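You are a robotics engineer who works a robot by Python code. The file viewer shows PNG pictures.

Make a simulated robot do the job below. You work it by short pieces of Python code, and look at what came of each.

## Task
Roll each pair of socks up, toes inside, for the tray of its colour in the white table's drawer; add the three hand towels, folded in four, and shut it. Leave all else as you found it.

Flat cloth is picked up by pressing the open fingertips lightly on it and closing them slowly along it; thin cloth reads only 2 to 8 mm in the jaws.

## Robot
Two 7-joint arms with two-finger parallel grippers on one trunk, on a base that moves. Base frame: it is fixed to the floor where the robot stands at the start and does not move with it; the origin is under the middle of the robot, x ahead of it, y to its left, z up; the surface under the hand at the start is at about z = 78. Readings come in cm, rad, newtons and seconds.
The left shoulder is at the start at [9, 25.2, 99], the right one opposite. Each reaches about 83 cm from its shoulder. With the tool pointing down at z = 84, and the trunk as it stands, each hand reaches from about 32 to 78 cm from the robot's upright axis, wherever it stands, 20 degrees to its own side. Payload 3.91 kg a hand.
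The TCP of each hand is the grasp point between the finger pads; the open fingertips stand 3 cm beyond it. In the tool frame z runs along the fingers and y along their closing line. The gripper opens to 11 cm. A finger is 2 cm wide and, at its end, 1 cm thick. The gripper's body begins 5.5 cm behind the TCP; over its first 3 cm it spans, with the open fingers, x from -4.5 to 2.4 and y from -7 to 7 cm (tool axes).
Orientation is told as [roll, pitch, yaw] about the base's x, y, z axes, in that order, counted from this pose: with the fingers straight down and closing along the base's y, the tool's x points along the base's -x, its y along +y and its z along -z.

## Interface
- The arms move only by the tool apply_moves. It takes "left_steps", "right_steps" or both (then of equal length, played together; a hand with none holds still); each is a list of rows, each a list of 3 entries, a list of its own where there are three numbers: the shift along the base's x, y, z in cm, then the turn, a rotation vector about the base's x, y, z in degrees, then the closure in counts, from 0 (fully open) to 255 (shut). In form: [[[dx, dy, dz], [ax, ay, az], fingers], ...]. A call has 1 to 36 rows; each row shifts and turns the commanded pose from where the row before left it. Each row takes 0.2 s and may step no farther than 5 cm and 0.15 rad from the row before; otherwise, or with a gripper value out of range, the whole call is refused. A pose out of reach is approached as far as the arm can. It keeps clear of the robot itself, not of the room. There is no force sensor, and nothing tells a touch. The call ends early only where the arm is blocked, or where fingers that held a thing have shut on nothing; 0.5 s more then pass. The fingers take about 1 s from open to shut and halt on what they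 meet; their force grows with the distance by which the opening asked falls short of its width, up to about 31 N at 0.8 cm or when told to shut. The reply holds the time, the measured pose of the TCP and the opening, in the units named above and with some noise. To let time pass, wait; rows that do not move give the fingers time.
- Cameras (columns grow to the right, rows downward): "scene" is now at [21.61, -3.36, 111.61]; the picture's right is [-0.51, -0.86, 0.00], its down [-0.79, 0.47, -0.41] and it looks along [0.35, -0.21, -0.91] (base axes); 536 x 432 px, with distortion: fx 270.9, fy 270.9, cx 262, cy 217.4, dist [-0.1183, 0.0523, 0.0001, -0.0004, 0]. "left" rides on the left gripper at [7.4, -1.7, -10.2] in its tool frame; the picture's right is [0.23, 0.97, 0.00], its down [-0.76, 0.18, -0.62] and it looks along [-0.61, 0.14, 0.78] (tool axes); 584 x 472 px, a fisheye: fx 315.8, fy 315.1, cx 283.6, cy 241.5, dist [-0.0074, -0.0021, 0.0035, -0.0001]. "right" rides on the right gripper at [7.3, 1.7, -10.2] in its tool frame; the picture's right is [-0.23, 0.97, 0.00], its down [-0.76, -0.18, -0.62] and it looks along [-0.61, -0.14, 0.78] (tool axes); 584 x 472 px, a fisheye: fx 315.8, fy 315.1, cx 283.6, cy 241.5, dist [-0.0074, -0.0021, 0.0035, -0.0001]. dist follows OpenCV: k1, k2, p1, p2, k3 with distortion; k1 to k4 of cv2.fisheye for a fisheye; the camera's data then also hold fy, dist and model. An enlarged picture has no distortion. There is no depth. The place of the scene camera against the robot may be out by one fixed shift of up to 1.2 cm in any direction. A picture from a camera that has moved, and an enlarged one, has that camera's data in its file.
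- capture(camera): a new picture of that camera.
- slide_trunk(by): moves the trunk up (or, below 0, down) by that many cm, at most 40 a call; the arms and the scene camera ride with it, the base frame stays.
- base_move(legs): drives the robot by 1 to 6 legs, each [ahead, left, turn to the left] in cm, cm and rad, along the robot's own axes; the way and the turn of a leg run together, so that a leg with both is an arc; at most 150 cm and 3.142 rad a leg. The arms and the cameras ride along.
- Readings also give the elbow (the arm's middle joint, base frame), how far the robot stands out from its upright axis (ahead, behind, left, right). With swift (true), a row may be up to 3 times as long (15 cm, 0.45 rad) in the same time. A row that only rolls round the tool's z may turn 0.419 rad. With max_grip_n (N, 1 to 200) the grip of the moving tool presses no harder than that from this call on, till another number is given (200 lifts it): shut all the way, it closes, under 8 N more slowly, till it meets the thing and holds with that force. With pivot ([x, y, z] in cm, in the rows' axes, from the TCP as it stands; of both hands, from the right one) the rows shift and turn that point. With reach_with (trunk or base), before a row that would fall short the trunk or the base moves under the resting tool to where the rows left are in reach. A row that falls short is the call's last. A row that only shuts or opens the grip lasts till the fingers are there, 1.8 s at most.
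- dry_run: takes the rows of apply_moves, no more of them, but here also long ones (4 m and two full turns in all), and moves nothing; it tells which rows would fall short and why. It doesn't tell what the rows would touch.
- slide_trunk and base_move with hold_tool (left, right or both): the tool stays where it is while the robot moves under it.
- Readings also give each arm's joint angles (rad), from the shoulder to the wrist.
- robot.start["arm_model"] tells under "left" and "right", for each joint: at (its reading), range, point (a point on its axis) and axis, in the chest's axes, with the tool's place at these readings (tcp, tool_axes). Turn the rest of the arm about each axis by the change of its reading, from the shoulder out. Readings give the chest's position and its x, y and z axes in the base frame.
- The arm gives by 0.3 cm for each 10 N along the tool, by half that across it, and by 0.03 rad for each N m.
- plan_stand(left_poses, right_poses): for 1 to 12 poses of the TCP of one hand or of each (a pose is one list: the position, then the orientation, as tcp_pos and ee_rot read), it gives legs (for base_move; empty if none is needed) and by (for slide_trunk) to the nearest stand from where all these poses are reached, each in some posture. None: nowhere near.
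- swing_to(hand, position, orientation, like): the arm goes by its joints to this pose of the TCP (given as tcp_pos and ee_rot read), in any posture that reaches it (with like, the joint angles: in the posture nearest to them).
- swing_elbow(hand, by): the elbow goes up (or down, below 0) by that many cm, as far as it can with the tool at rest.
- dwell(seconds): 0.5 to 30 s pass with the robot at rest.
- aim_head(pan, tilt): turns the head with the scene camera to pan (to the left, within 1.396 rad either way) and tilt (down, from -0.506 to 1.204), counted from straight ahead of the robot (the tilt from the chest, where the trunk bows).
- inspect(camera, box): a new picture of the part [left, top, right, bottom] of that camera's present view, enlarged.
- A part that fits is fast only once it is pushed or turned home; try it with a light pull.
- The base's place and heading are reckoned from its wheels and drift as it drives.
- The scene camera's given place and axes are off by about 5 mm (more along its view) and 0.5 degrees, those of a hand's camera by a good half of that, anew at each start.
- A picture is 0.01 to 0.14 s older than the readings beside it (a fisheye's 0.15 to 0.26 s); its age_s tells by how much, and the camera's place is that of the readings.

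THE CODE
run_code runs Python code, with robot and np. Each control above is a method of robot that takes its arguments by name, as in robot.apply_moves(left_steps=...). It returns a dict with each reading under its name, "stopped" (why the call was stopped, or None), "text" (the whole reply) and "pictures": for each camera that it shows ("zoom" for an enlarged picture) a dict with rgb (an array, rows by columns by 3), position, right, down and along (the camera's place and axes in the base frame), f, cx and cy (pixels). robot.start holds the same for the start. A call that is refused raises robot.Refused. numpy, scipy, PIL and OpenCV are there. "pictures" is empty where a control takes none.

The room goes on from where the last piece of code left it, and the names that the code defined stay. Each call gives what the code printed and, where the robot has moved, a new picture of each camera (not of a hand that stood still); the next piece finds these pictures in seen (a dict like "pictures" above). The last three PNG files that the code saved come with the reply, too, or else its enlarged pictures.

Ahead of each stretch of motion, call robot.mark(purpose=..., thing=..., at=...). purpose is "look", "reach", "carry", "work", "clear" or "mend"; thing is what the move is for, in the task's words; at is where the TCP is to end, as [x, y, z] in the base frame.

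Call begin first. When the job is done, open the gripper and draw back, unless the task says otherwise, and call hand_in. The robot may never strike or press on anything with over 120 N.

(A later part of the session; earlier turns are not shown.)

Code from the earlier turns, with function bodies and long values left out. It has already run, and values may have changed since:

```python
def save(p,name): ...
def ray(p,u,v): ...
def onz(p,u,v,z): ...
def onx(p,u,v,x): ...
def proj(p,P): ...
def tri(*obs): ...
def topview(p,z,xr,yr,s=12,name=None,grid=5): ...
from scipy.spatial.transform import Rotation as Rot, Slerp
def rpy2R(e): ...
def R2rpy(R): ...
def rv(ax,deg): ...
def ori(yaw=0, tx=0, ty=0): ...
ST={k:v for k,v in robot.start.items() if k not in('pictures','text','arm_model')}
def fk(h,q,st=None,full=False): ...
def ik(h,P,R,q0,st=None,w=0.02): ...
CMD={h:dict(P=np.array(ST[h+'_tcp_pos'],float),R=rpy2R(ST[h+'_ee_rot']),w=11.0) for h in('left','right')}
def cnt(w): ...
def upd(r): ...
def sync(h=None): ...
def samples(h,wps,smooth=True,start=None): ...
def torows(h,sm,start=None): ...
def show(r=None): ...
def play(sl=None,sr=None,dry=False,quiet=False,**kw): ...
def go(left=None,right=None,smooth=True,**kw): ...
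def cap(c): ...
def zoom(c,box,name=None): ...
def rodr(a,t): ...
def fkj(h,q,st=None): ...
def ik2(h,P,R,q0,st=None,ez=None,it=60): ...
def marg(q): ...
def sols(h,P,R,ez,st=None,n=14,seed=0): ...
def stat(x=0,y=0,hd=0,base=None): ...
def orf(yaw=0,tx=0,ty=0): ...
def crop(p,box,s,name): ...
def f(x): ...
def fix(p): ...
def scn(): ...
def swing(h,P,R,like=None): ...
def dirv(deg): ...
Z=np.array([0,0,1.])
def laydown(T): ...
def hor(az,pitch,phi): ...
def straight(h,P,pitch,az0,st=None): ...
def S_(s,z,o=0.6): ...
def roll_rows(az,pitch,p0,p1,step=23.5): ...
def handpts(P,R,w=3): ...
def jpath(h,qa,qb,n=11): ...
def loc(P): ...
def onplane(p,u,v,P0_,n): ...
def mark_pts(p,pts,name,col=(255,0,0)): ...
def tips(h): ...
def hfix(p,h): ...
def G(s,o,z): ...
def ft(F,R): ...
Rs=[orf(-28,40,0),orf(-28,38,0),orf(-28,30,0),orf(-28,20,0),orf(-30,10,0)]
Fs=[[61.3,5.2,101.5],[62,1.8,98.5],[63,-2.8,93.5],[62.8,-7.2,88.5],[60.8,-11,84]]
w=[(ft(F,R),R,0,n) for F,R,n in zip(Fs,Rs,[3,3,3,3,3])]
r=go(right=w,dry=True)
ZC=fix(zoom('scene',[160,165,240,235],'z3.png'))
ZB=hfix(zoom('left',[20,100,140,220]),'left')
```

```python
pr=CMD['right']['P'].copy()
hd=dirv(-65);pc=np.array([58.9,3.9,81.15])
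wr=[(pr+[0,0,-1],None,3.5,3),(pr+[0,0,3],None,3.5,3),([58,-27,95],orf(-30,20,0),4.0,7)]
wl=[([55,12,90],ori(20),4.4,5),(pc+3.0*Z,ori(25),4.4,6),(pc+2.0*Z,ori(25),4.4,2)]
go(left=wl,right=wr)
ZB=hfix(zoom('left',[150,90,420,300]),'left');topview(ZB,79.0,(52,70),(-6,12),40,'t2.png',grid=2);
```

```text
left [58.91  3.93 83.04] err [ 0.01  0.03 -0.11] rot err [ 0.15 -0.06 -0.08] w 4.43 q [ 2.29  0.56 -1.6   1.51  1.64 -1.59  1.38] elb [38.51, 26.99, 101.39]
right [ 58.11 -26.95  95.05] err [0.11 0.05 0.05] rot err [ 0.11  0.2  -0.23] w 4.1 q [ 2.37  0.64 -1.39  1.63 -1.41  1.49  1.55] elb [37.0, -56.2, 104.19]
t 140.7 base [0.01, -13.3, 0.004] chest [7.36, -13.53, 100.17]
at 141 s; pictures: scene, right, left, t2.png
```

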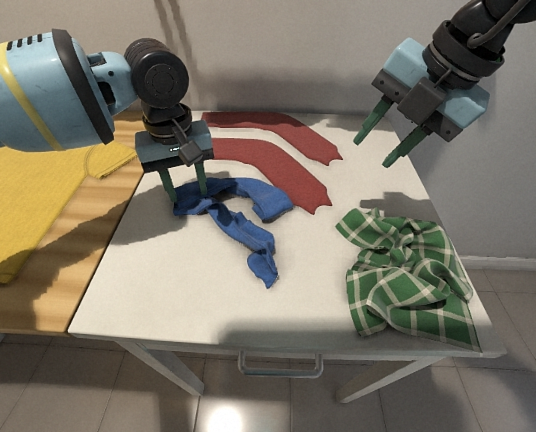

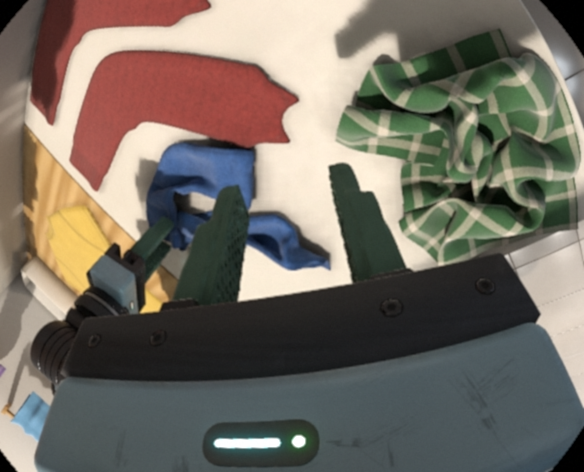

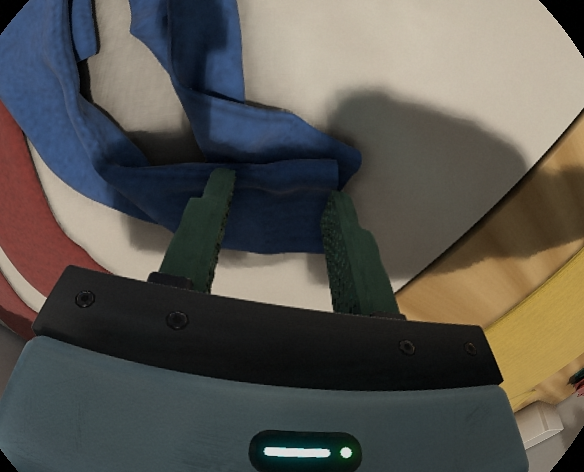

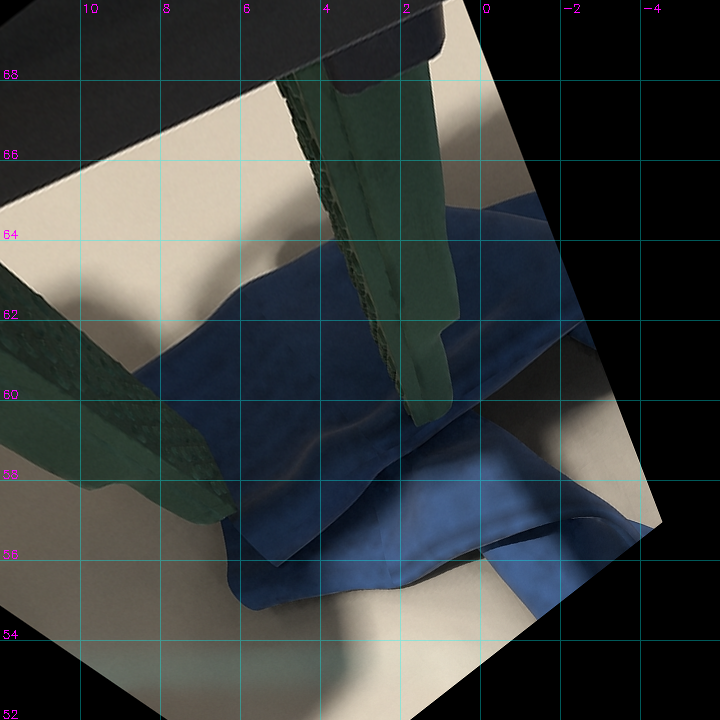

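```python
pc=np.array([59.3,3.4,81.1])
go(left=[(pc+0.7*Z,None,4.4,2),(pc,None,4.4,2),(pc+1.5*hd,None,0,8),(None,None,0,2)],smooth=False)
zoom('left',[190,110,400,270],'z2.png');
```

```text
left [59.91  2.07 81.55] err [-0.02  0.03  0.45] rot err [-0.11 -0.18  0.1 ] w 0.77 q [ 2.27  0.5  -1.62  1.45  1.63 -1.55  1.38] elb [39.4, 25.22, 100.81]
right [ 58.04 -26.99  95.12] err [0.04 0.01 0.12] rot err [ 0.05  0.1  -0.23] w 4.1 q [ 2.37  0.64 -1.39  1.63 -1.41  1.49  1.55] elb [37.0, -56.2, 104.19]
t 143.6 base [0.01, -13.3, 0.004] chest [7.25, -13.54, 100.24]
at 144 s; pictures: scene, left, z2.png
```

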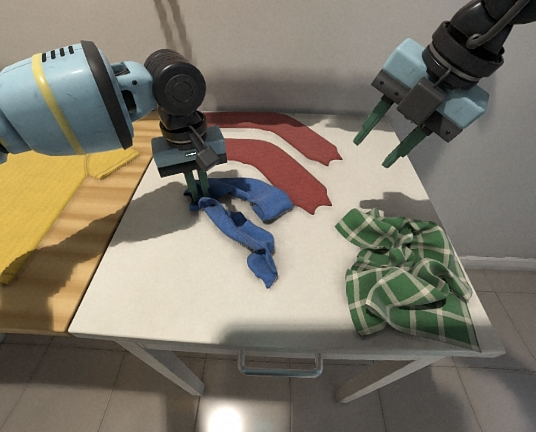

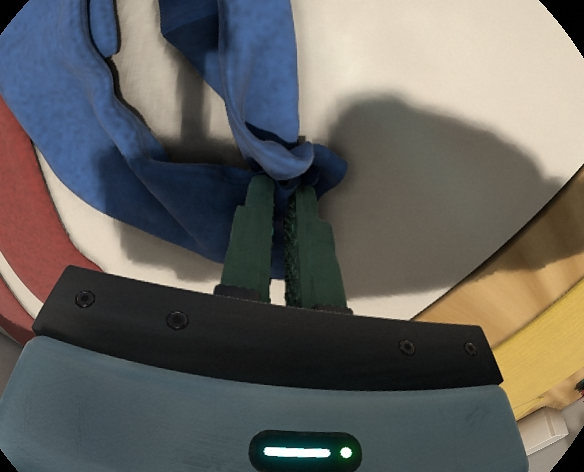

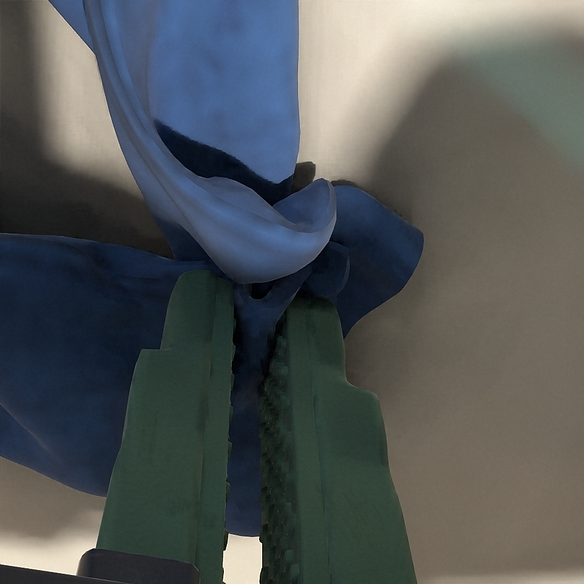

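```python
robot.mark(purpose="work", thing="blue socks", at=[52,-12,114])
Rs=[ori(30,-3,0),ori(45,-20,0),ori(60,-45,0)]
Fs=[[59,0,86],[56.5,-7,99],[55,-13,111.5]]
w=[(ft(F,R),R,0,n) for F,R,n in zip(Fs,Rs,[4,5,5])]
r=go(left=w,dry=True)
if 'every row' in r['text']:
    go(left=w)
    ZC=fix(zoom('scene',[170,0,370,240],'z3.png'));zoom('right',[40,100,340,380],'z1.png')
for P,pt in [([54,-22,85],30),([54,-22,95],20),([58,-22,95],25)]:
    q,a,ph,el,_=straight('right',np.array(P,float),pt,60);print(P,pt,q,a,ph,el)
    for d5,d7 in((.3,0),(0,.3)):
        qq=q.copy();qq[4]+=d5;qq[6]+=d7;p,r_,ps,J=fkj('right',qq);print('   dphi',Rot.from_matrix(r_@hor(a,pt,np.degrees(ph)).T).as_rotvec()@(-r_[:,2]))
```

```text
left rows 14 max step 3.13 max deg 5.82
every row is in reach
left [ 53.1  -12.01 113.51] err [-0.06 -0.07 -0.11] rot err [-0.15 -0.02  0.1 ] w 0.65 q [ 2.69  0.42 -1.29  1.73  1.5  -1.44  2.45] elb [36.4, 22.59, 114.58]
right [ 58.09 -26.99  95.09] err [0.09 0.01 0.09] rot err [ 0.11  0.2  -0.23] w 4.1 q [ 2.37  0.64 -1.39  1.63 -1.41  1.5   1.55] elb [37.0, -56.2, 104.19]
t 146.9 base [0.01, -13.31, 0.004] chest [7.33, -13.54, 100.17]
[54, -22, 85] 30 [ 2.7   0.75 -2.34  2.06 -1.5   0.    0.  ] 64.56421181215089 0.08098690036756413 [ 32.74 -59.81 109.47]
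   dphi -0.30000900976304057
   dphi -0.3000090123682624
[54, -22, 95] 20 [ 2.83  0.85 -2.25  2.11 -1.5   0.    0.  ] 62.07628612905911 0.19030446687270208 [ 29.44 -62.15 111.28]
   dphi -0.30000703252154104
   dphi -0.30000703474312446
[58, -22, 95] 25 [ 2.92  0.7  -2.36  1.99 -1.5   0.    0.  ] 56.687411252071804 0.3360372954708119 [ 30.68 -58.56 114.94]
   dphi -0.3000111468280516
   dphi -0.3000111492339228
at 147 s; pictures: scene, left, z3.png, z1.png
```

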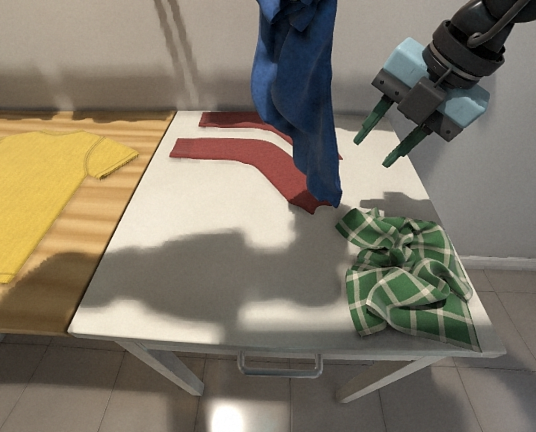

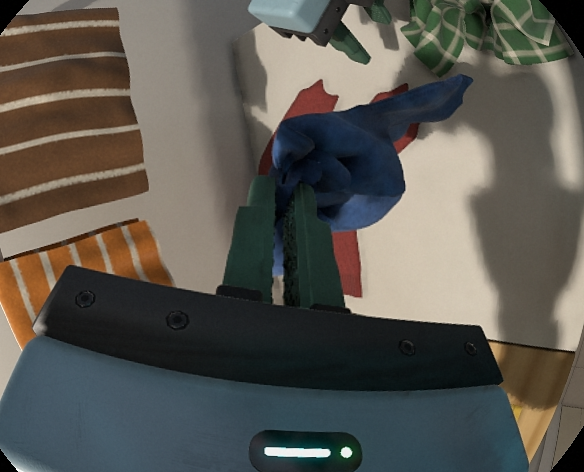

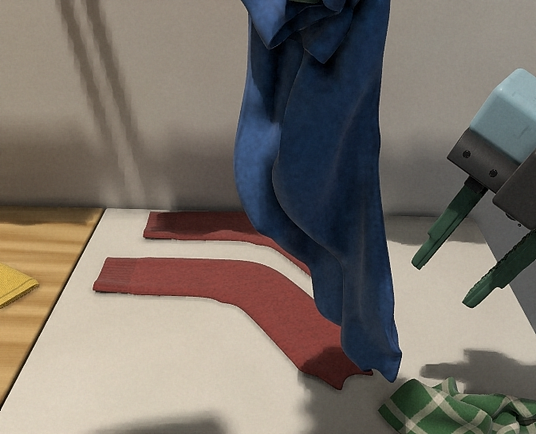

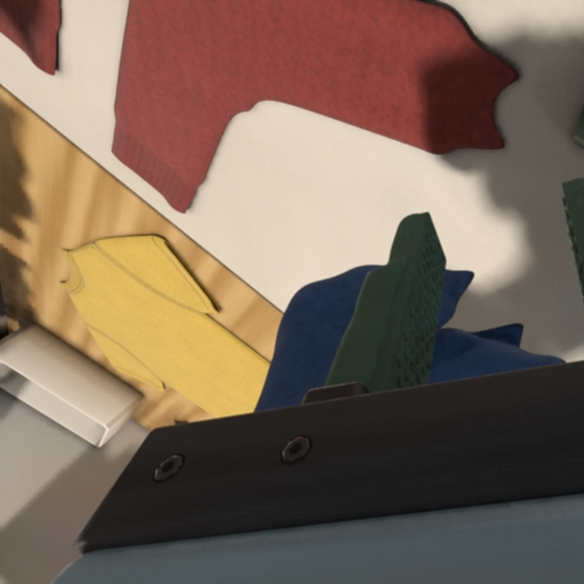

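```python
ZC=fix(zoom('scene',[270,125,370,225],'z3.png'));ZB=hfix(zoom('left',[340,50,490,190],'z2.png'),'left');ZR=zoom('right',[150,170,330,320],'z1.png')
```

```text
at 149 s; pictures: z3.png, z2.png, z1.png
```

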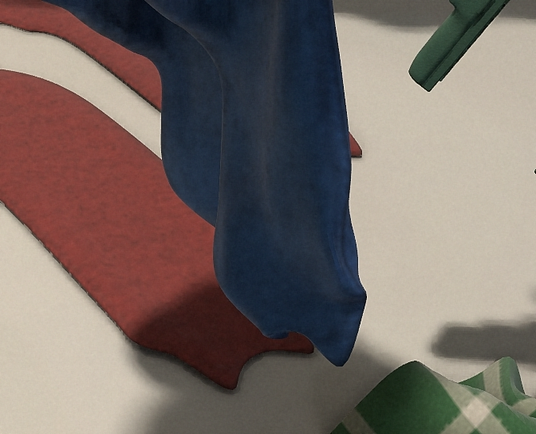

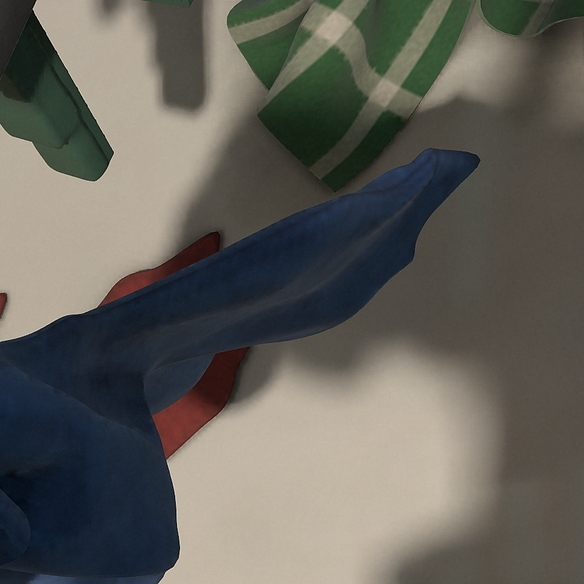

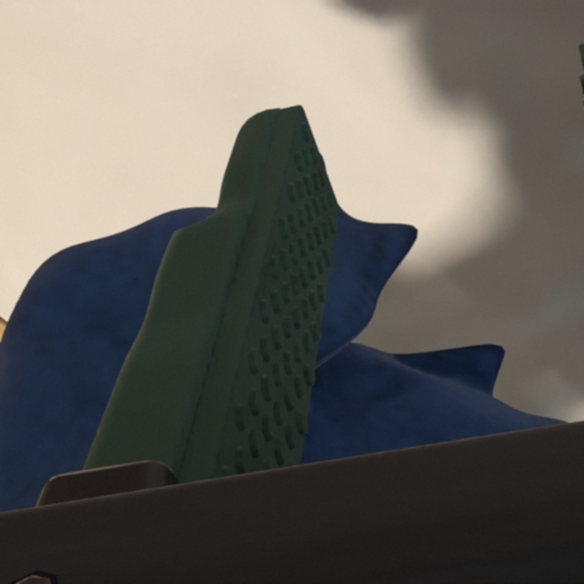

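```python
print('in',tri((ZC,340,366),(ZB,480,160)))
print('in2',tri((ZC,366,295),(ZB,432,150)))
print('out',tri((ZC,270,337),(ZB,415,258)),tri((ZC,270,337),(ZR,503,346)),tri((ZB,415,258),(ZR,503,346)))
print('far',tri((ZC,287,337),(ZR,416,228)),tri((ZC,270,337),(ZR,416,228)),tri((ZC,215,228),(ZR,416,228)))
print('heel',tri((ZC,220,70),(ZB,178,560)))
for P,pt in [([52,-30,91],25),([50,-29,90],30)]:
    q,a,ph,el,_=straight('right',np.array(P,float),pt,60);print(P,pt,q,a,ph,el)
```

```text
in (array([ 48.79, -20.66,  90.02]), [0.14, 0.14])
in2 (array([ 49.53, -20.94,  92.21]), [0.19, 0.19])
out (array([ 50.28, -18.67,  89.54]), [0.25, 0.25]) (array([ 51.83, -19.39,  87.82]), [0.17, 0.17]) (array([ 50.97, -18.59,  86.7 ]), [0.14, 0.14])
far (array([ 54.74, -19.65,  86.09]), [0.94, 0.94]) (array([ 54.73, -19.23,  85.84]), [0.75, 0.75]) (array([ 56.12, -18.46,  87.62]), [1.34, 1.34])
heel (array([ 52.9 , -13.71,  98.4 ]), [2.9, 2.9])
[52, -30, 91] 25 [ 3.03  1.   -2.56  2.23 -1.5   0.    0.  ] 55.78896116118742 0.12384655902452381 [ 24.1  -65.81 111.49]
[50, -29, 90] 30 [ 3.11  0.91 -2.65  2.27 -1.5   0.    0.  ] 57.79241915722019 0.17090493403882873 [ 24.4  -64.18 114.24]
at 149 s; pictures: none, as the robot has not moved
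```

```python
Ppre=np.array([52.3,-28.0,90.5])
q,az,ph,el,_=straight('right',Ppre,24,60);print(q,az,ph,el)
qb=q.copy();phi0=205
qb[4]=-2.65;qb[6]=ph-np.radians(phi0)-1.5-qb[4];print(qb)
jpath('right',np.array(ST['right_joint angles']),qb)
```

```text
[ 2.91  0.98 -2.45  2.2  -1.5   0.    0.  ] 58.38051111937735 0.09438657360064273 [ 25.87 -65.29 110.28]
[ 2.91  0.98 -2.45  2.2  -2.65  0.   -2.33]
  0.0 [ 58.06 -26.98  95.04] axis [ 0.17  0.29 -0.94] cam [ 0.86 -0.5  -0.  ] low 91.4 wrist [ 54.85 -32.59 112.9 ] elb [ 37.   -56.23 104.22]
  0.1 [ 60.33 -27.64  94.54] axis [ 0.34  0.27 -0.9 ] cam [ 0.94 -0.16  0.3 ] low 90.8 wrist [ 53.93 -32.73 111.69] elb [ 36.18 -57.15 105.29]
  0.2 [ 62.18 -28.34  94.4 ] axis [ 0.48  0.25 -0.84] cam [0.81 0.24 0.54] low 91.1 wrist [ 53.04 -33.18 110.33] elb [ 35.27 -58.09 106.27]
  0.3 [ 63.47 -28.92  94.47] axis [ 0.6   0.26 -0.76] cam [0.5  0.61 0.61] low 91.0 wrist [ 52.13 -33.89 108.87] elb [ 34.29 -59.02 107.15]
  0.4 [ 64.11 -29.3   94.59] axis [ 0.68  0.29 -0.67] cam [0.1  0.87 0.48] low 90.7 wrist [ 51.18 -34.84 107.35] elb [ 33.24 -59.95 107.93]
  0.5 [ 64.02 -29.42  94.59] axis [ 0.73  0.35 -0.59] cam [-0.3   0.94  0.18] low 90.7 wrist [ 50.15 -35.99 105.79] elb [ 32.12 -60.88 108.61]
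  0.6 [ 63.17 -29.31  94.37] axis [ 0.74  0.42 -0.52] cam [-0.59  0.78 -0.21] low 90.5 wrist [ 49.02 -37.27 104.22] elb [ 30.95 -61.8  109.17]
  0.7 [ 61.56 -29.03  93.83] axis [ 0.73  0.51 -0.47] cam [-0.68  0.45 -0.58] low 89.6 wrist [ 47.78 -38.65 102.67] elb [ 29.73 -62.7  109.63]
  0.8 [ 59.19 -28.65  92.97] axis [ 0.67  0.6  -0.43] cam [-0.56  0.04 -0.83] low 86.7 wrist [ 46.4  -40.07 101.14] elb [ 28.47 -63.59 109.96]
  0.9 [ 56.09 -28.28  91.83] axis [ 0.59  0.69 -0.41] cam [-0.25 -0.33 -0.91] low 85.7 wrist [ 44.87 -41.46  99.66] elb [ 27.18 -64.46 110.18]
  1.0 [ 52.31 -28.    90.5 ] axis [ 0.48  0.78 -0.41] cam [ 0.17 -0.54 -0.83] low 83.9 wrist [ 43.21 -42.78  98.22] elb [ 25.87 -65.29 110.28]
at 149 s; pictures: none, as the robot has not moved
```

```python
Ppre=np.array([52.3,-29.0,93.0])
q,az,ph,el,_=straight('right',Ppre,18,60);print(q,az,ph,el)
qb=q.copy();qb[4]=-2.65;qb[6]=ph-np.radians(200)-1.5-qb[4];print(qb)
robot.mark(purpose="reach", thing="blue socks' toes", at=[57,-21,91])
swing('right',Ppre,hor(az,18,200),qb)
go(left=[(CMD['left']['P']+[7.5,0.5,0],None,0,8)])
robot.dwell(seconds=1.0)
ZC=fix(zoom('scene',[260,90,400,225],'z3.png'));ZB=hfix(zoom('left',[340,50,490,190],'z2.png'),'left');ZR=zoom('right',[130,30,450,290],'z1.png')
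```

```text
[ 2.87  1.09 -2.36  2.22 -1.5   0.    0.  ] 57.099019919366164 0.060732311473777875 [ 24.06 -67.18 107.99]
[ 2.87  1.09 -2.36  2.22 -2.65  0.   -2.28]
left [ 53.13 -11.96 113.55] err [-0.03 -0.02 -0.07] rot err [-0.15 -0.02 -0.01] w 0.65 q [ 2.69  0.42 -1.29  1.73  1.5  -1.44  2.45] elb [36.3, 22.6, 114.58]
right [ 52.3  -29.06  93.  ] err [ 0.   -0.06  0.  ] rot err [-0.26 -0.05 -0.03] w 4.1 q [ 2.87  1.09 -2.36  2.22 -2.72  0.   -2.22] elb [24.01, -67.2, 108.1]
t 154.2 base [0.01, -13.31, 0.004] chest [7.32, -13.56, 100.23]
left [ 60.71 -11.48 113.52] err [ 0.05 -0.04 -0.1 ] rot err [-0.   -0.24 -0.07] w 0.65 q [ 2.63  0.35 -1.3   1.47  1.46 -1.38  2.24] elb [37.91, 20.49, 113.09]
right [ 52.31 -29.03  93.02] err [ 0.01 -0.03  0.02] rot err [-0.27  0.   -0.1 ] w 4.1 q [ 2.87  1.09 -2.36  2.22 -2.72  0.   -2.21] elb [24.1, -67.21, 108.11]
t 156.2 base [0.01, -13.3, 0.004] chest [7.33, -13.55, 100.23]
at 158 s; pictures: scene, right, left, z3.png, z2.png, z1.png
```

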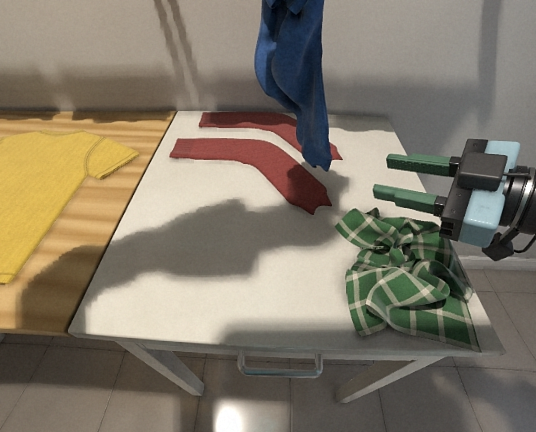

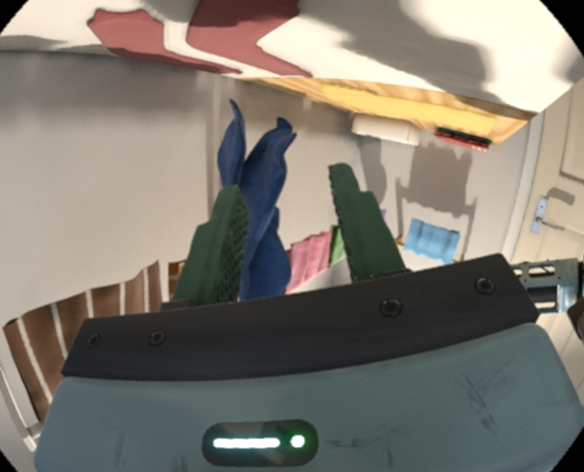

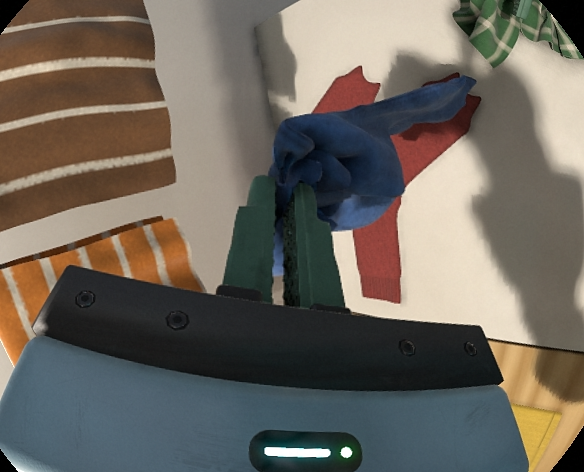

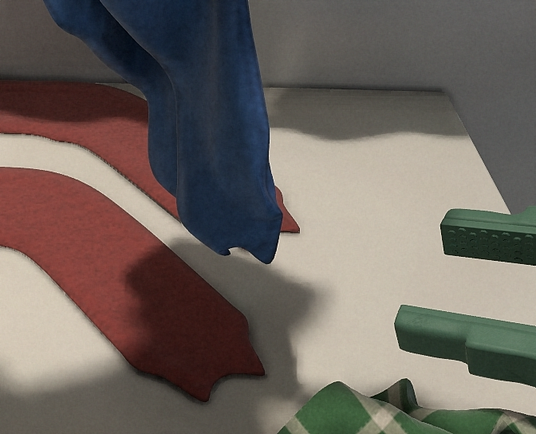

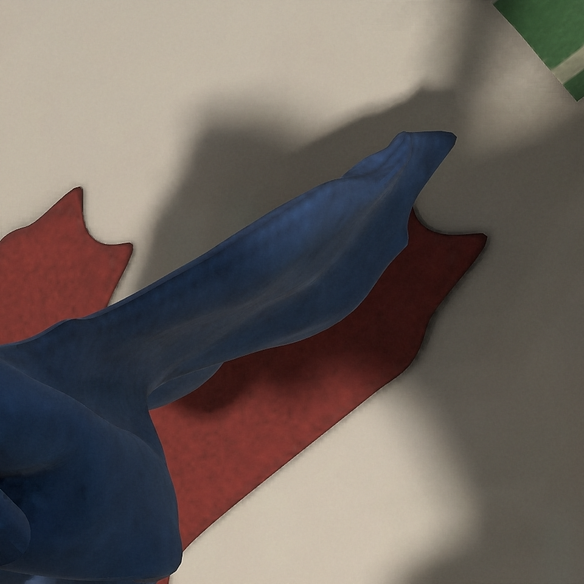

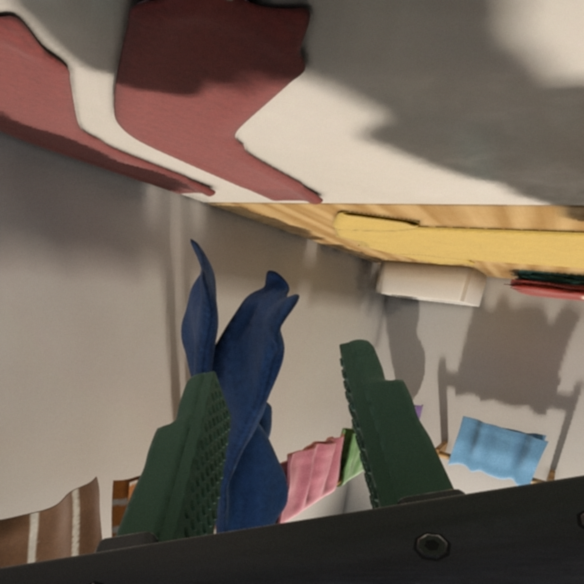

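```python
Rn=CMD['right']['R'];Pn=CMD['right']['P']
def tl(P): return Rn.T@(np.array(P)-Pn)
for k,o in {'near in':[(ZR,297,296),(ZC,270,263),(ZB,456,137)],'near in2':[(ZR,297,296),(ZC,270,263)],'near out':[(ZR,271,271),(ZC,222,254)],'near out2':[(ZR,271,271),(ZB,407,243)],'shoulder in':[(ZR,283,345),(ZC,282,212)],'far':[(ZR,192,240),(ZC,230,250)]}.items():
    X,e=tri(*o);print(k,X,tl(X),e)
for zz in(10,12,14,16):
    print(zz,[tl(onplane(ZR,u,v,Pn+zz*Rn[:,2],Rn[:,2])) for u,v in[(192,240),(183,325),(217,315),(214,370)]],onplane(ZR,192,240,Pn+zz*Rn[:,2],Rn[:,2]),proj(ZC,onplane(ZR,192,240,Pn+zz*Rn[:,2],Rn[:,2])))
```

```text
near in [ 57.02 -20.85  89.37] [ 0.35  0.63 10.07] [0.38, 0.27, 0.13]
near in2 [ 56.91 -20.83  89.38] [ 0.32  0.72 10.02] [0.32, 0.32]
near out [ 59.44 -18.97  88.12] [ 0.98 -0.22 13.2 ] [0.05, 0.05]
near out2 [ 58.94 -18.8   87.97] [ 0.97  0.32 13.13] [0.49, 0.49]
shoulder in [ 57.41 -20.85  91.81] [-1.78 -0.5   9.52] [0.43, 0.43]
far [ 63.18 -20.17  86.45] [ 3.46 -3.36 14.7 ] [0.73, 0.73]
10 [array([ 3.9 , -2.95, 10.  ]), array([ 0.4, -4.7, 10. ]), array([ 0.5 , -2.93, 10.  ]), array([-2.27, -4.  , 10.  ])] [ 60.47 -23.94  87.38] [[315.32 259.87]]
12 [array([ 3.56, -3.41, 12.  ]), array([-0.29, -5.33, 12.  ]), array([-0.18, -3.39, 12.  ]), array([-3.22, -4.56, 12.  ])] [ 61.85 -22.38  87.22] [[282.11 244.13]]
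14 [array([ 3.22, -3.86, 14.  ]), array([-0.98, -5.96, 14.  ]), array([-0.86, -3.84, 14.  ]), array([-4.18, -5.12, 14.  ])] [ 63.22 -20.83  87.06] [[250.57 229.18]]
16 [array([ 2.87, -4.32, 16.  ]), array([-1.67, -6.59, 16.  ]), array([-1.54, -4.29, 16.  ]), array([-5.13, -5.68, 16.  ])] [ 64.59 -19.28  86.89] [[220.55 214.95]]
at 158 s; pictures: none, as the robot has not moved
```

```python
C=np.array([61.0,-20,0])
Q=rv([0,0,1],-15);pl=CMD['left']['P'].copy()
wl=[(Q@(pl-C)+C,Q@CMD['left']['R'],0,5)]
Pi=np.array([60.3,-21.0,91.0])
q,az,ph,el,_=straight('right',Pi,21,60);print(q,az,ph,el)
Ri=hor(56,21,192);d_=Ri[:,2]
wr=[(Pi-9*d_,Ri,10.5,5),(Pi-6*d_,Ri,10.5,3)]
r=go(left=wl,right=wr,dry=True)
if 'every row' in r['text']:
    go(left=wl,right=wr)
    robot.dwell(seconds=0.7)
    ZC=fix(zoom('scene',[270,100,400,215],'z3.png'));ZB=hfix(zoom('left',[340,50,490,190],'z2.png'),'left');ZR=zoom('right',[130,30,450,290],'z1.png')
```

```text
[ 2.62  0.74 -2.16  1.9  -1.5   0.    0.  ] 58.81569991439631 0.14086310288979628 [ 33.64 -59.38 108.23]
left rows 8 max step 0.45 max deg 3.0
right rows 8 max step 1.21 max deg 1.79
every row is in reach
left [ 62.95 -11.67 113.53] err [ 0.06 -0.03 -0.09] rot err [-0.35  0.06 -0.02] w 0.65 q [ 2.57  0.34 -1.24  1.32  1.6  -1.32  1.85] elb [38.71, 20.21, 111.31]
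right [ 57.22 -25.63  93.11] err [ 0.05  0.01 -0.04] rot err [-0.05  0.11  0.13] w 10.49 q [ 2.8   0.89 -2.29  2.05 -2.59  0.01 -2.1 ] elb [29.1, -63.0, 110.21]
t 160.7 base [0.01, -13.3, 0.004] chest [7.35, -13.55, 100.18]
at 162 s; pictures: scene, right, left, z3.png, z2.png, z1.png
```

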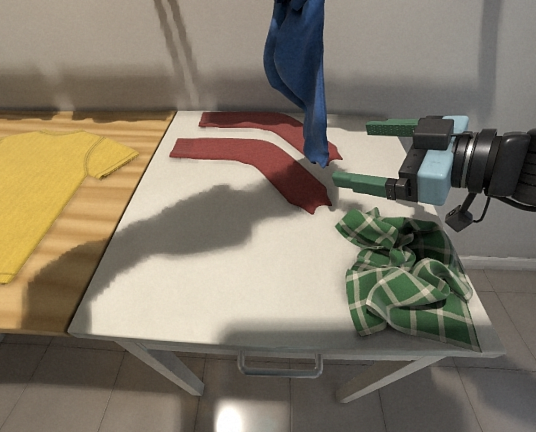

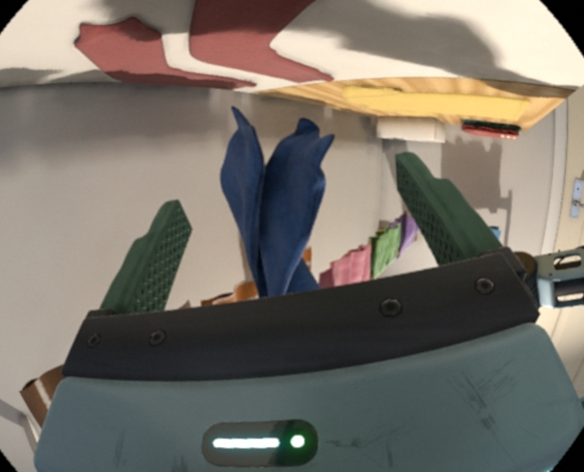

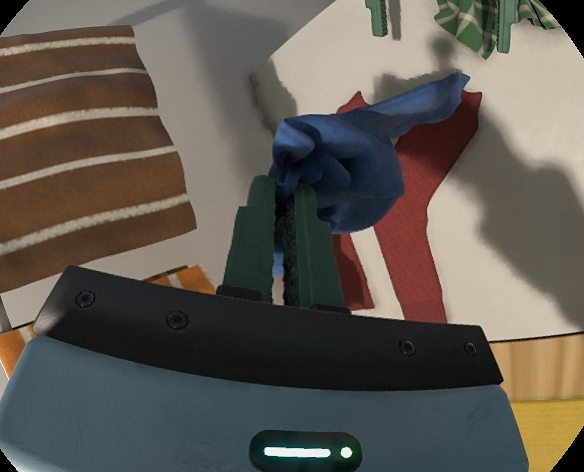

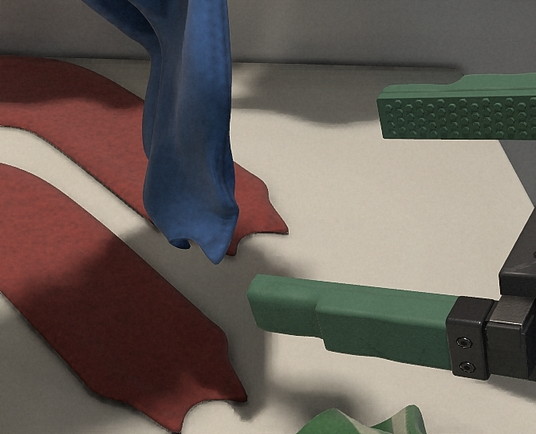

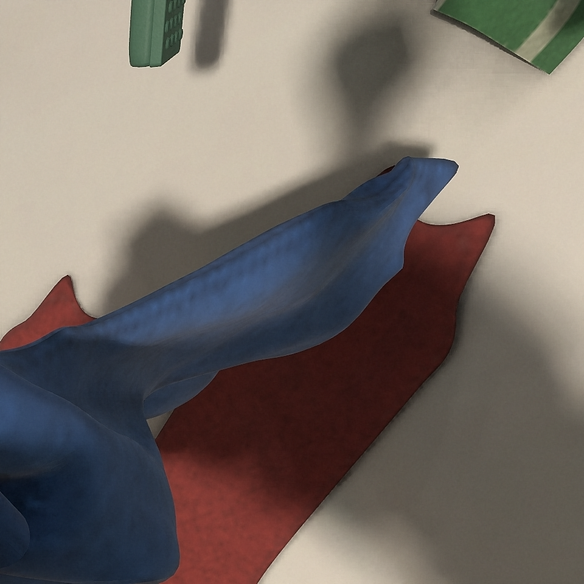

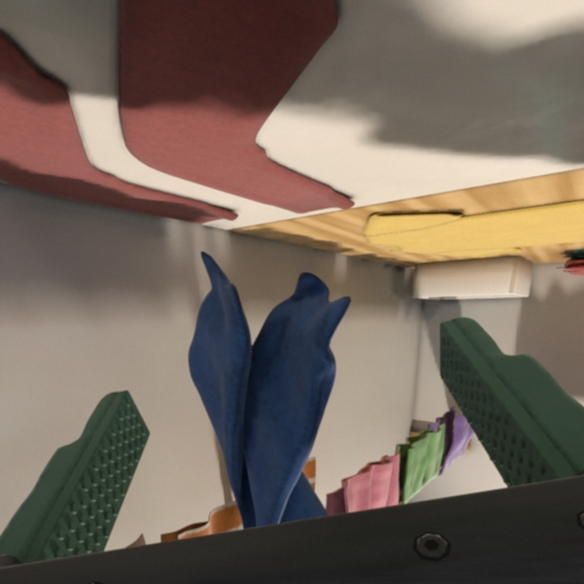

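```python
Rn=Ri;Pn=Pi
for k,o in {'near in':[(ZR,350,297),(ZC,217,263),(ZB,458,165)],'near out':[(ZR,307,273),(ZC,175,245),(ZB,403,267)],'shoulder in':[(ZR,333,365),(ZC,238,208),(ZB,408,158)],'far':[(ZR,203,252),(ZC,188,247)],'far2':[(ZR,203,252),(ZC,217,255)],'far sh':[(ZR,190,350),(ZC,143,140)]}.items():
    X,e=tri(*o);print(k,X,tl(X),e)
```

```text
near in [ 57.56 -19.5   89.2 ] [1.09 3.42 0.38] [0.36, 0.2, 0.49]
near out [ 59.96 -17.92  88.05] [1.45 2.35 3.26] [0.73, 0.3, 0.95]
shoulder in [ 58.11 -19.87  91.67] [-1.02  2.28 -0.51] [0.29, 0.14, 0.39]
far [ 64.56 -19.54  86.13] [ 3.76 -1.98  5.1 ] [1.06, 1.06]
far2 [ 63.51 -20.77  86.42] [ 4.01 -1.74  3.49] [0.95, 0.95]
far sh [ 67.59 -17.35  90.34] [-1.05 -4.32  6.87] [1.58, 1.58]
at 162 s; pictures: none, as the robot has not moved
```

```python
Pc=Pi+1.9*d_-1.1*Ri[:,0]+0.3*Ri[:,1]
go(right=[(Pc,Ri,10.5,6),(Pc,Ri,0,10),(None,None,0,2)],smooth=False)
ZC=fix(zoom('scene',[250,80,390,205],'z3.png'));ZR=zoom('right',[160,60,420,300],'z1.png')
```

```text
left [ 62.94 -11.66 113.54] err [ 0.05 -0.02 -0.08] rot err [-0.43 -0.02  0.09] w 0.65 q [ 2.56  0.34 -1.24  1.32  1.6  -1.32  1.85] elb [38.71, 20.19, 111.41]
right [ 61.09 -18.95  91.26] err [ 0.03 -0.01 -0.01] rot err [-0.05  0.06  0.03] w 0.41 q [ 2.55  0.71 -2.05  1.89 -2.44  0.12 -2.27] elb [34.88, -58.3, 107.01]
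t 175.4 base [0.01, -13.31, 0.004] chest [7.33, -13.56, 100.23]
at 175 s; pictures: scene, right, z3.png, z1.png
```

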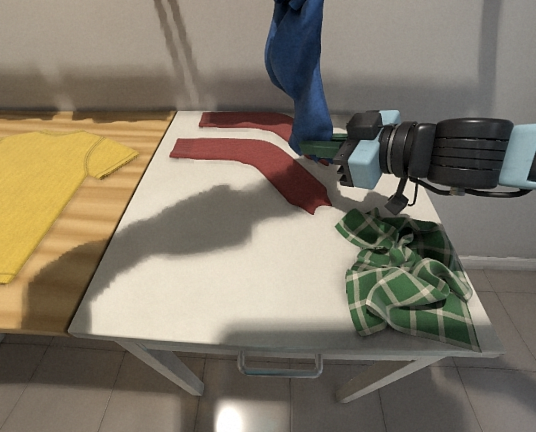

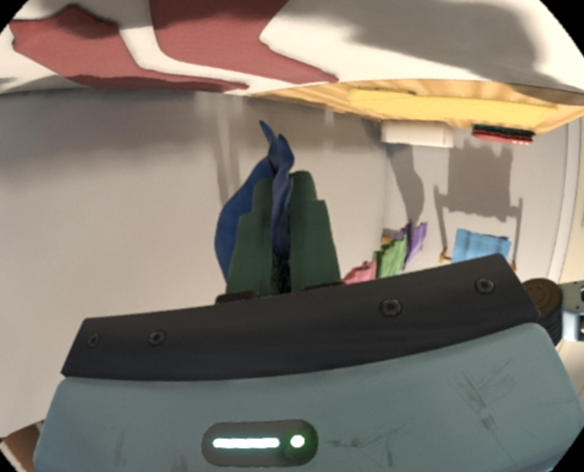

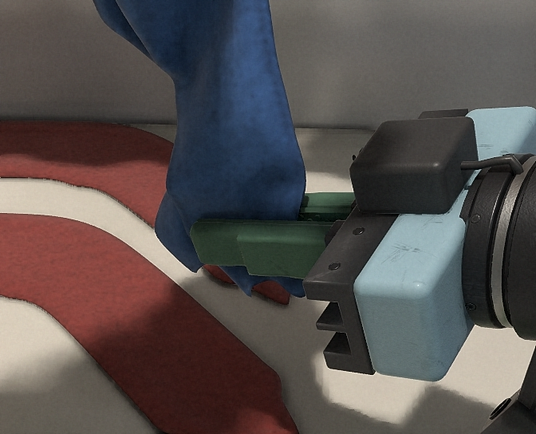

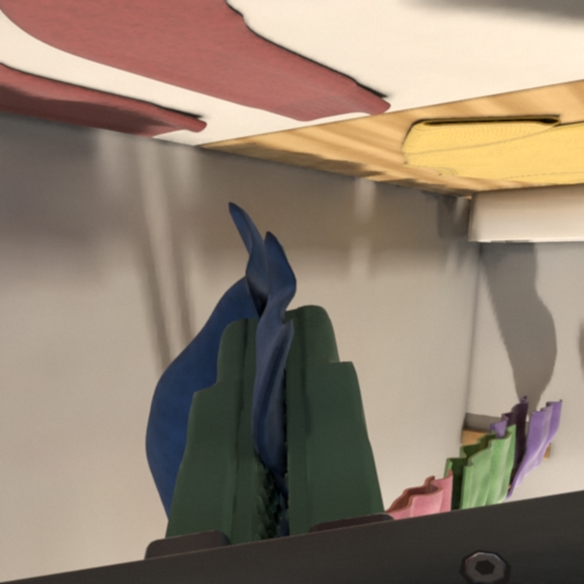

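```python
robot.mark(purpose="work", thing="blue socks", at=[62,-20,97])
W=np.array([62.0,-20,97.0]);pit=7
qW,azW,phW,el,_=straight('right',W,pit,55);print(qW,azW,phW,el)
dW=hor(azW,pit,0)[:,2];lat=dirv(azW+90)
Rh=ori(azW,-30,0)
def holder(dist,depth=1.5,up=2.0): return ft(W+depth*dW+dist*lat+up*Z,Rh)
Rm=ori(50,-38,0)
wl=[(ft(W+3.5*dW+9*lat+12*Z,Rm),Rm,0,5),(holder(15),Rh,0,5)]
wr=[(W,hor(azW,pit,125),0,10)]
r=go(left=wl,right=wr,dry=True)
if 'every row' in r['text']:
    go(left=wl,right=wr)
    ZC=fix(zoom('scene',[180,40,400,230],'z3.png'));ZR=zoom('right',[130,30,480,320],'z1.png');zoom('left',[100,30,400,290],'z2.png')
```

```text
[ 2.38  0.81 -1.79  1.85 -1.5   0.    0.  ] 58.86804669188649 0.020666965176754735 [ 33.92 -60.72 102.79]
left rows 10 max step 2.73 max deg 2.39
right rows 10 max step 0.59 max deg 6.76
every row is in reach
left [ 48.68 -10.21 101.33] err [ 0.03 -0.02 -0.09] rot err [-0.05  0.14 -0.03] w 0.65 q [ 2.56  0.48 -1.36  1.96  1.57 -1.49  2.56] elb [37.62, 24.51, 110.2]
right [ 61.99 -20.09  96.97] err [-0.01 -0.09 -0.03] rot err [ 0.08 -0.06  0.14] w 0.41 q [ 2.4   0.81 -1.81  1.85 -1.88 -0.02 -1.77] elb [33.8, -60.69, 103.11]
t 178.2 base [0.01, -13.31, 0.004] chest [7.34, -13.56, 100.17]
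at 178 s; pictures: scene, right, left, z3.png, z1.png, z2.png
```

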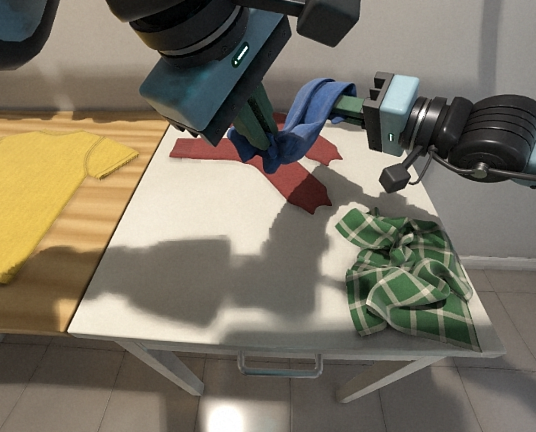

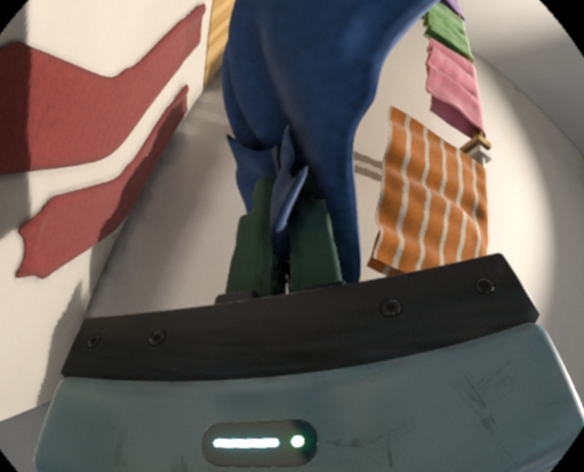

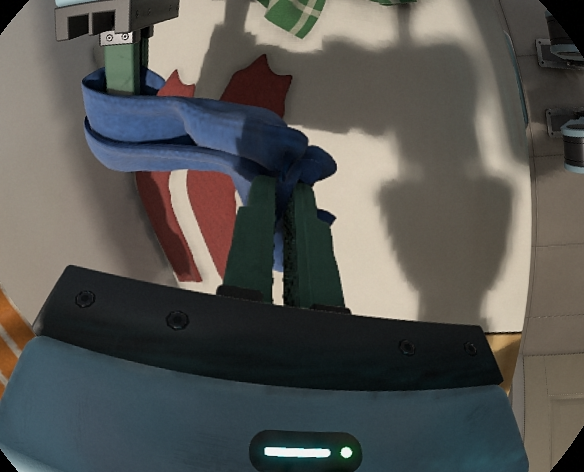

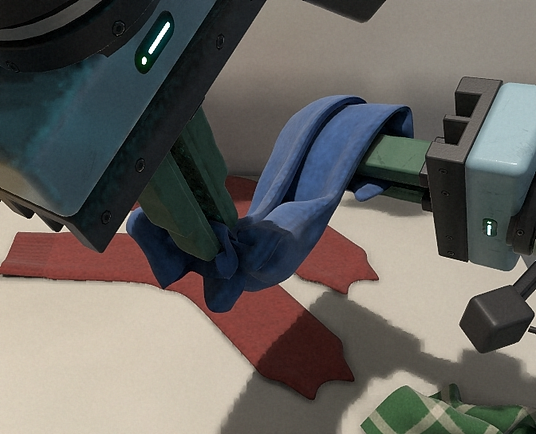

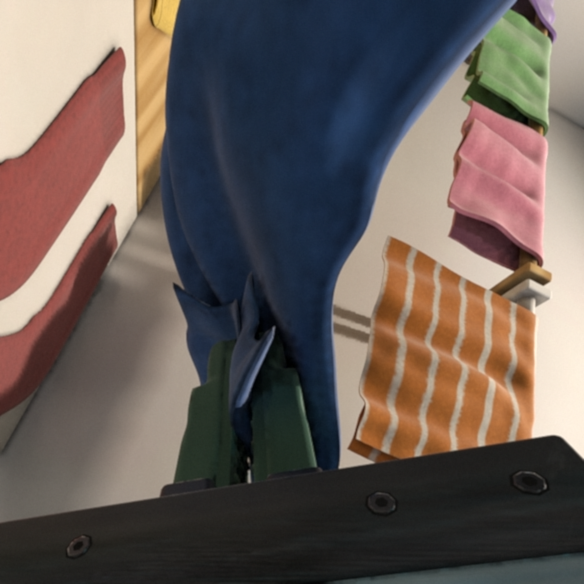

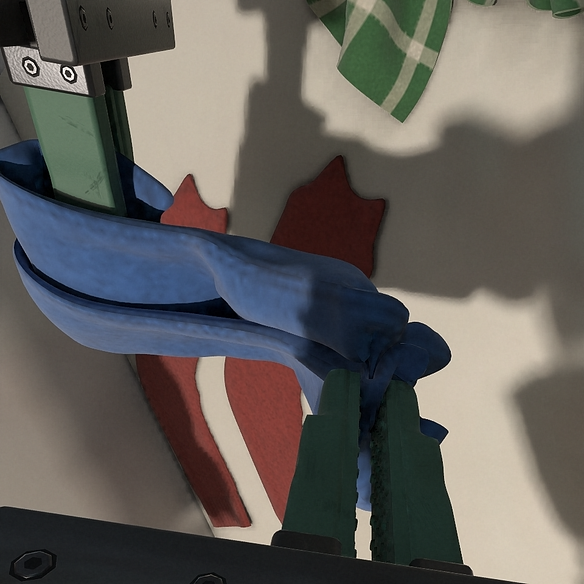

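```python
def wind(p0,p1,d1,depth,up=2.0,step=8.3,look=True):
    n=int(np.ceil(abs(p1-p0)/step))
    wr=[(W,hor(azW,pit,p),0,1) for p in np.linspace(p0,p1,n+1)[1:]]
    wl=[(holder(d1,depth,up),Rh,0,n)]
    r=go(left=wl,right=wr,dry=True,smooth=False)
    if 'every row' in r['text']:
        go(left=wl,right=wr,smooth=False)
        if look: zoom('scene',[230,50,380,190],'z3.png');zoom('left',[60,20,340,250],'z2.png')
wind(125,35,12.3,-1.0)
```

```text
left rows 11 max step 0.33 max deg 0.0
right rows 11 max step 0.0 max deg 8.18
every row is in reach
left [ 49.67 -13.71 101.65] err [-0.    0.   -0.07] rot err [ 0.05 -0.26 -0.08] w 0.65 q [ 2.57  0.37 -1.38  1.87  1.55 -1.49  2.57] elb [38.7, 21.1, 110.89]
right [ 61.91 -20.01  96.98] err [-0.09 -0.01 -0.02] rot err [ 0.19 -0.04 -0.14] w 0.41 q [ 2.39  0.81 -1.8   1.86 -1.1  -0.01 -0.98] elb [33.88, -60.8, 102.88]
t 181.2 base [0.01, -13.3, 0.004] chest [7.33, -13.53, 100.14]
at 182 s; pictures: scene, right, left, z3.png, z2.png
```

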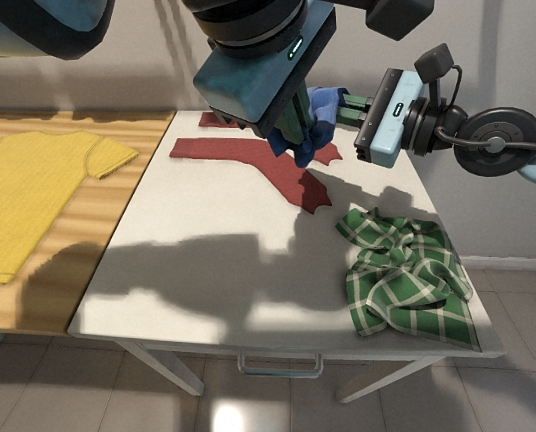

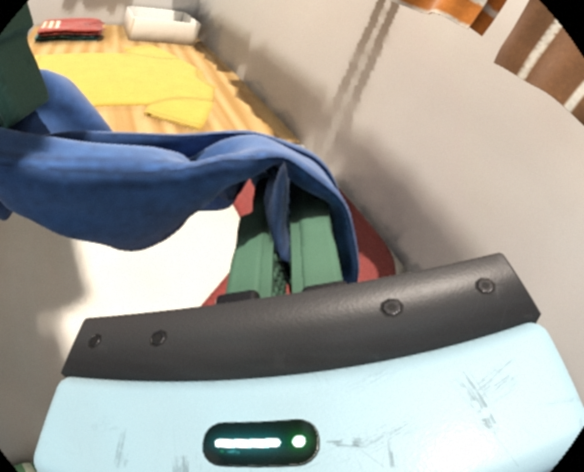

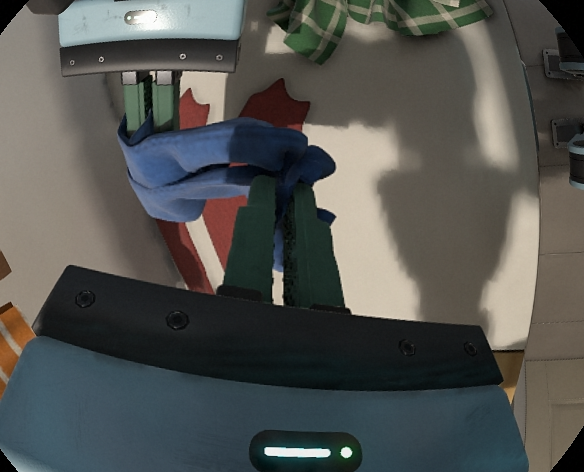

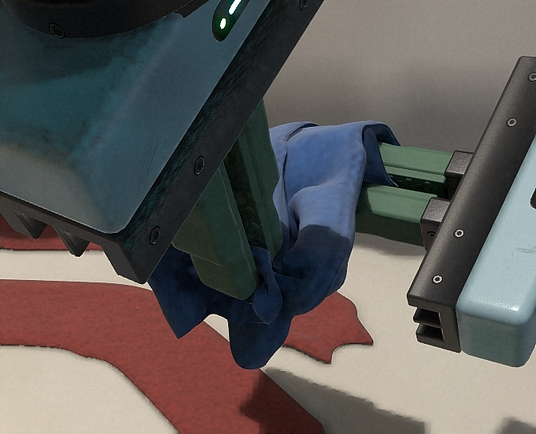

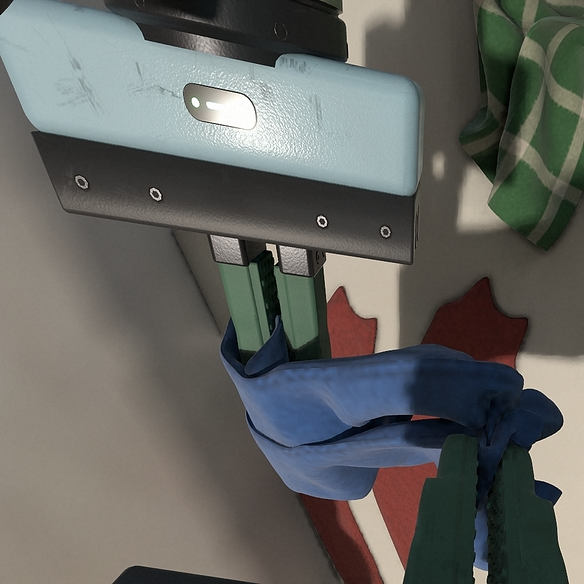

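```python
wind(35,-55,9.6,-3.0)
```

```text
left rows 11 max step 0.31 max deg 0.0
right rows 11 max step 0.0 max deg 8.18
every row is in reach
left [ 51.05 -16.8  101.86] err [ 0.09  0.01 -0.1 ] rot err [ 0.05 -0.26 -0.08] w 0.65 q [ 2.56  0.27 -1.39  1.75  1.53 -1.48  2.55] elb [39.39, 17.9, 111.0]
right [ 61.94 -20.11  96.97] err [-0.06 -0.11 -0.03] rot err [ 0.05 -0.11  0.1 ] w 0.43 q [ 2.38  0.81 -1.79  1.85 -0.32  0.   -0.2 ] elb [33.79, -60.79, 102.71]
t 184.3 base [0.01, -13.31, 0.004] chest [7.36, -13.56, 100.14]
at 185 s; pictures: scene, right, left, z3.png, z2.png
```

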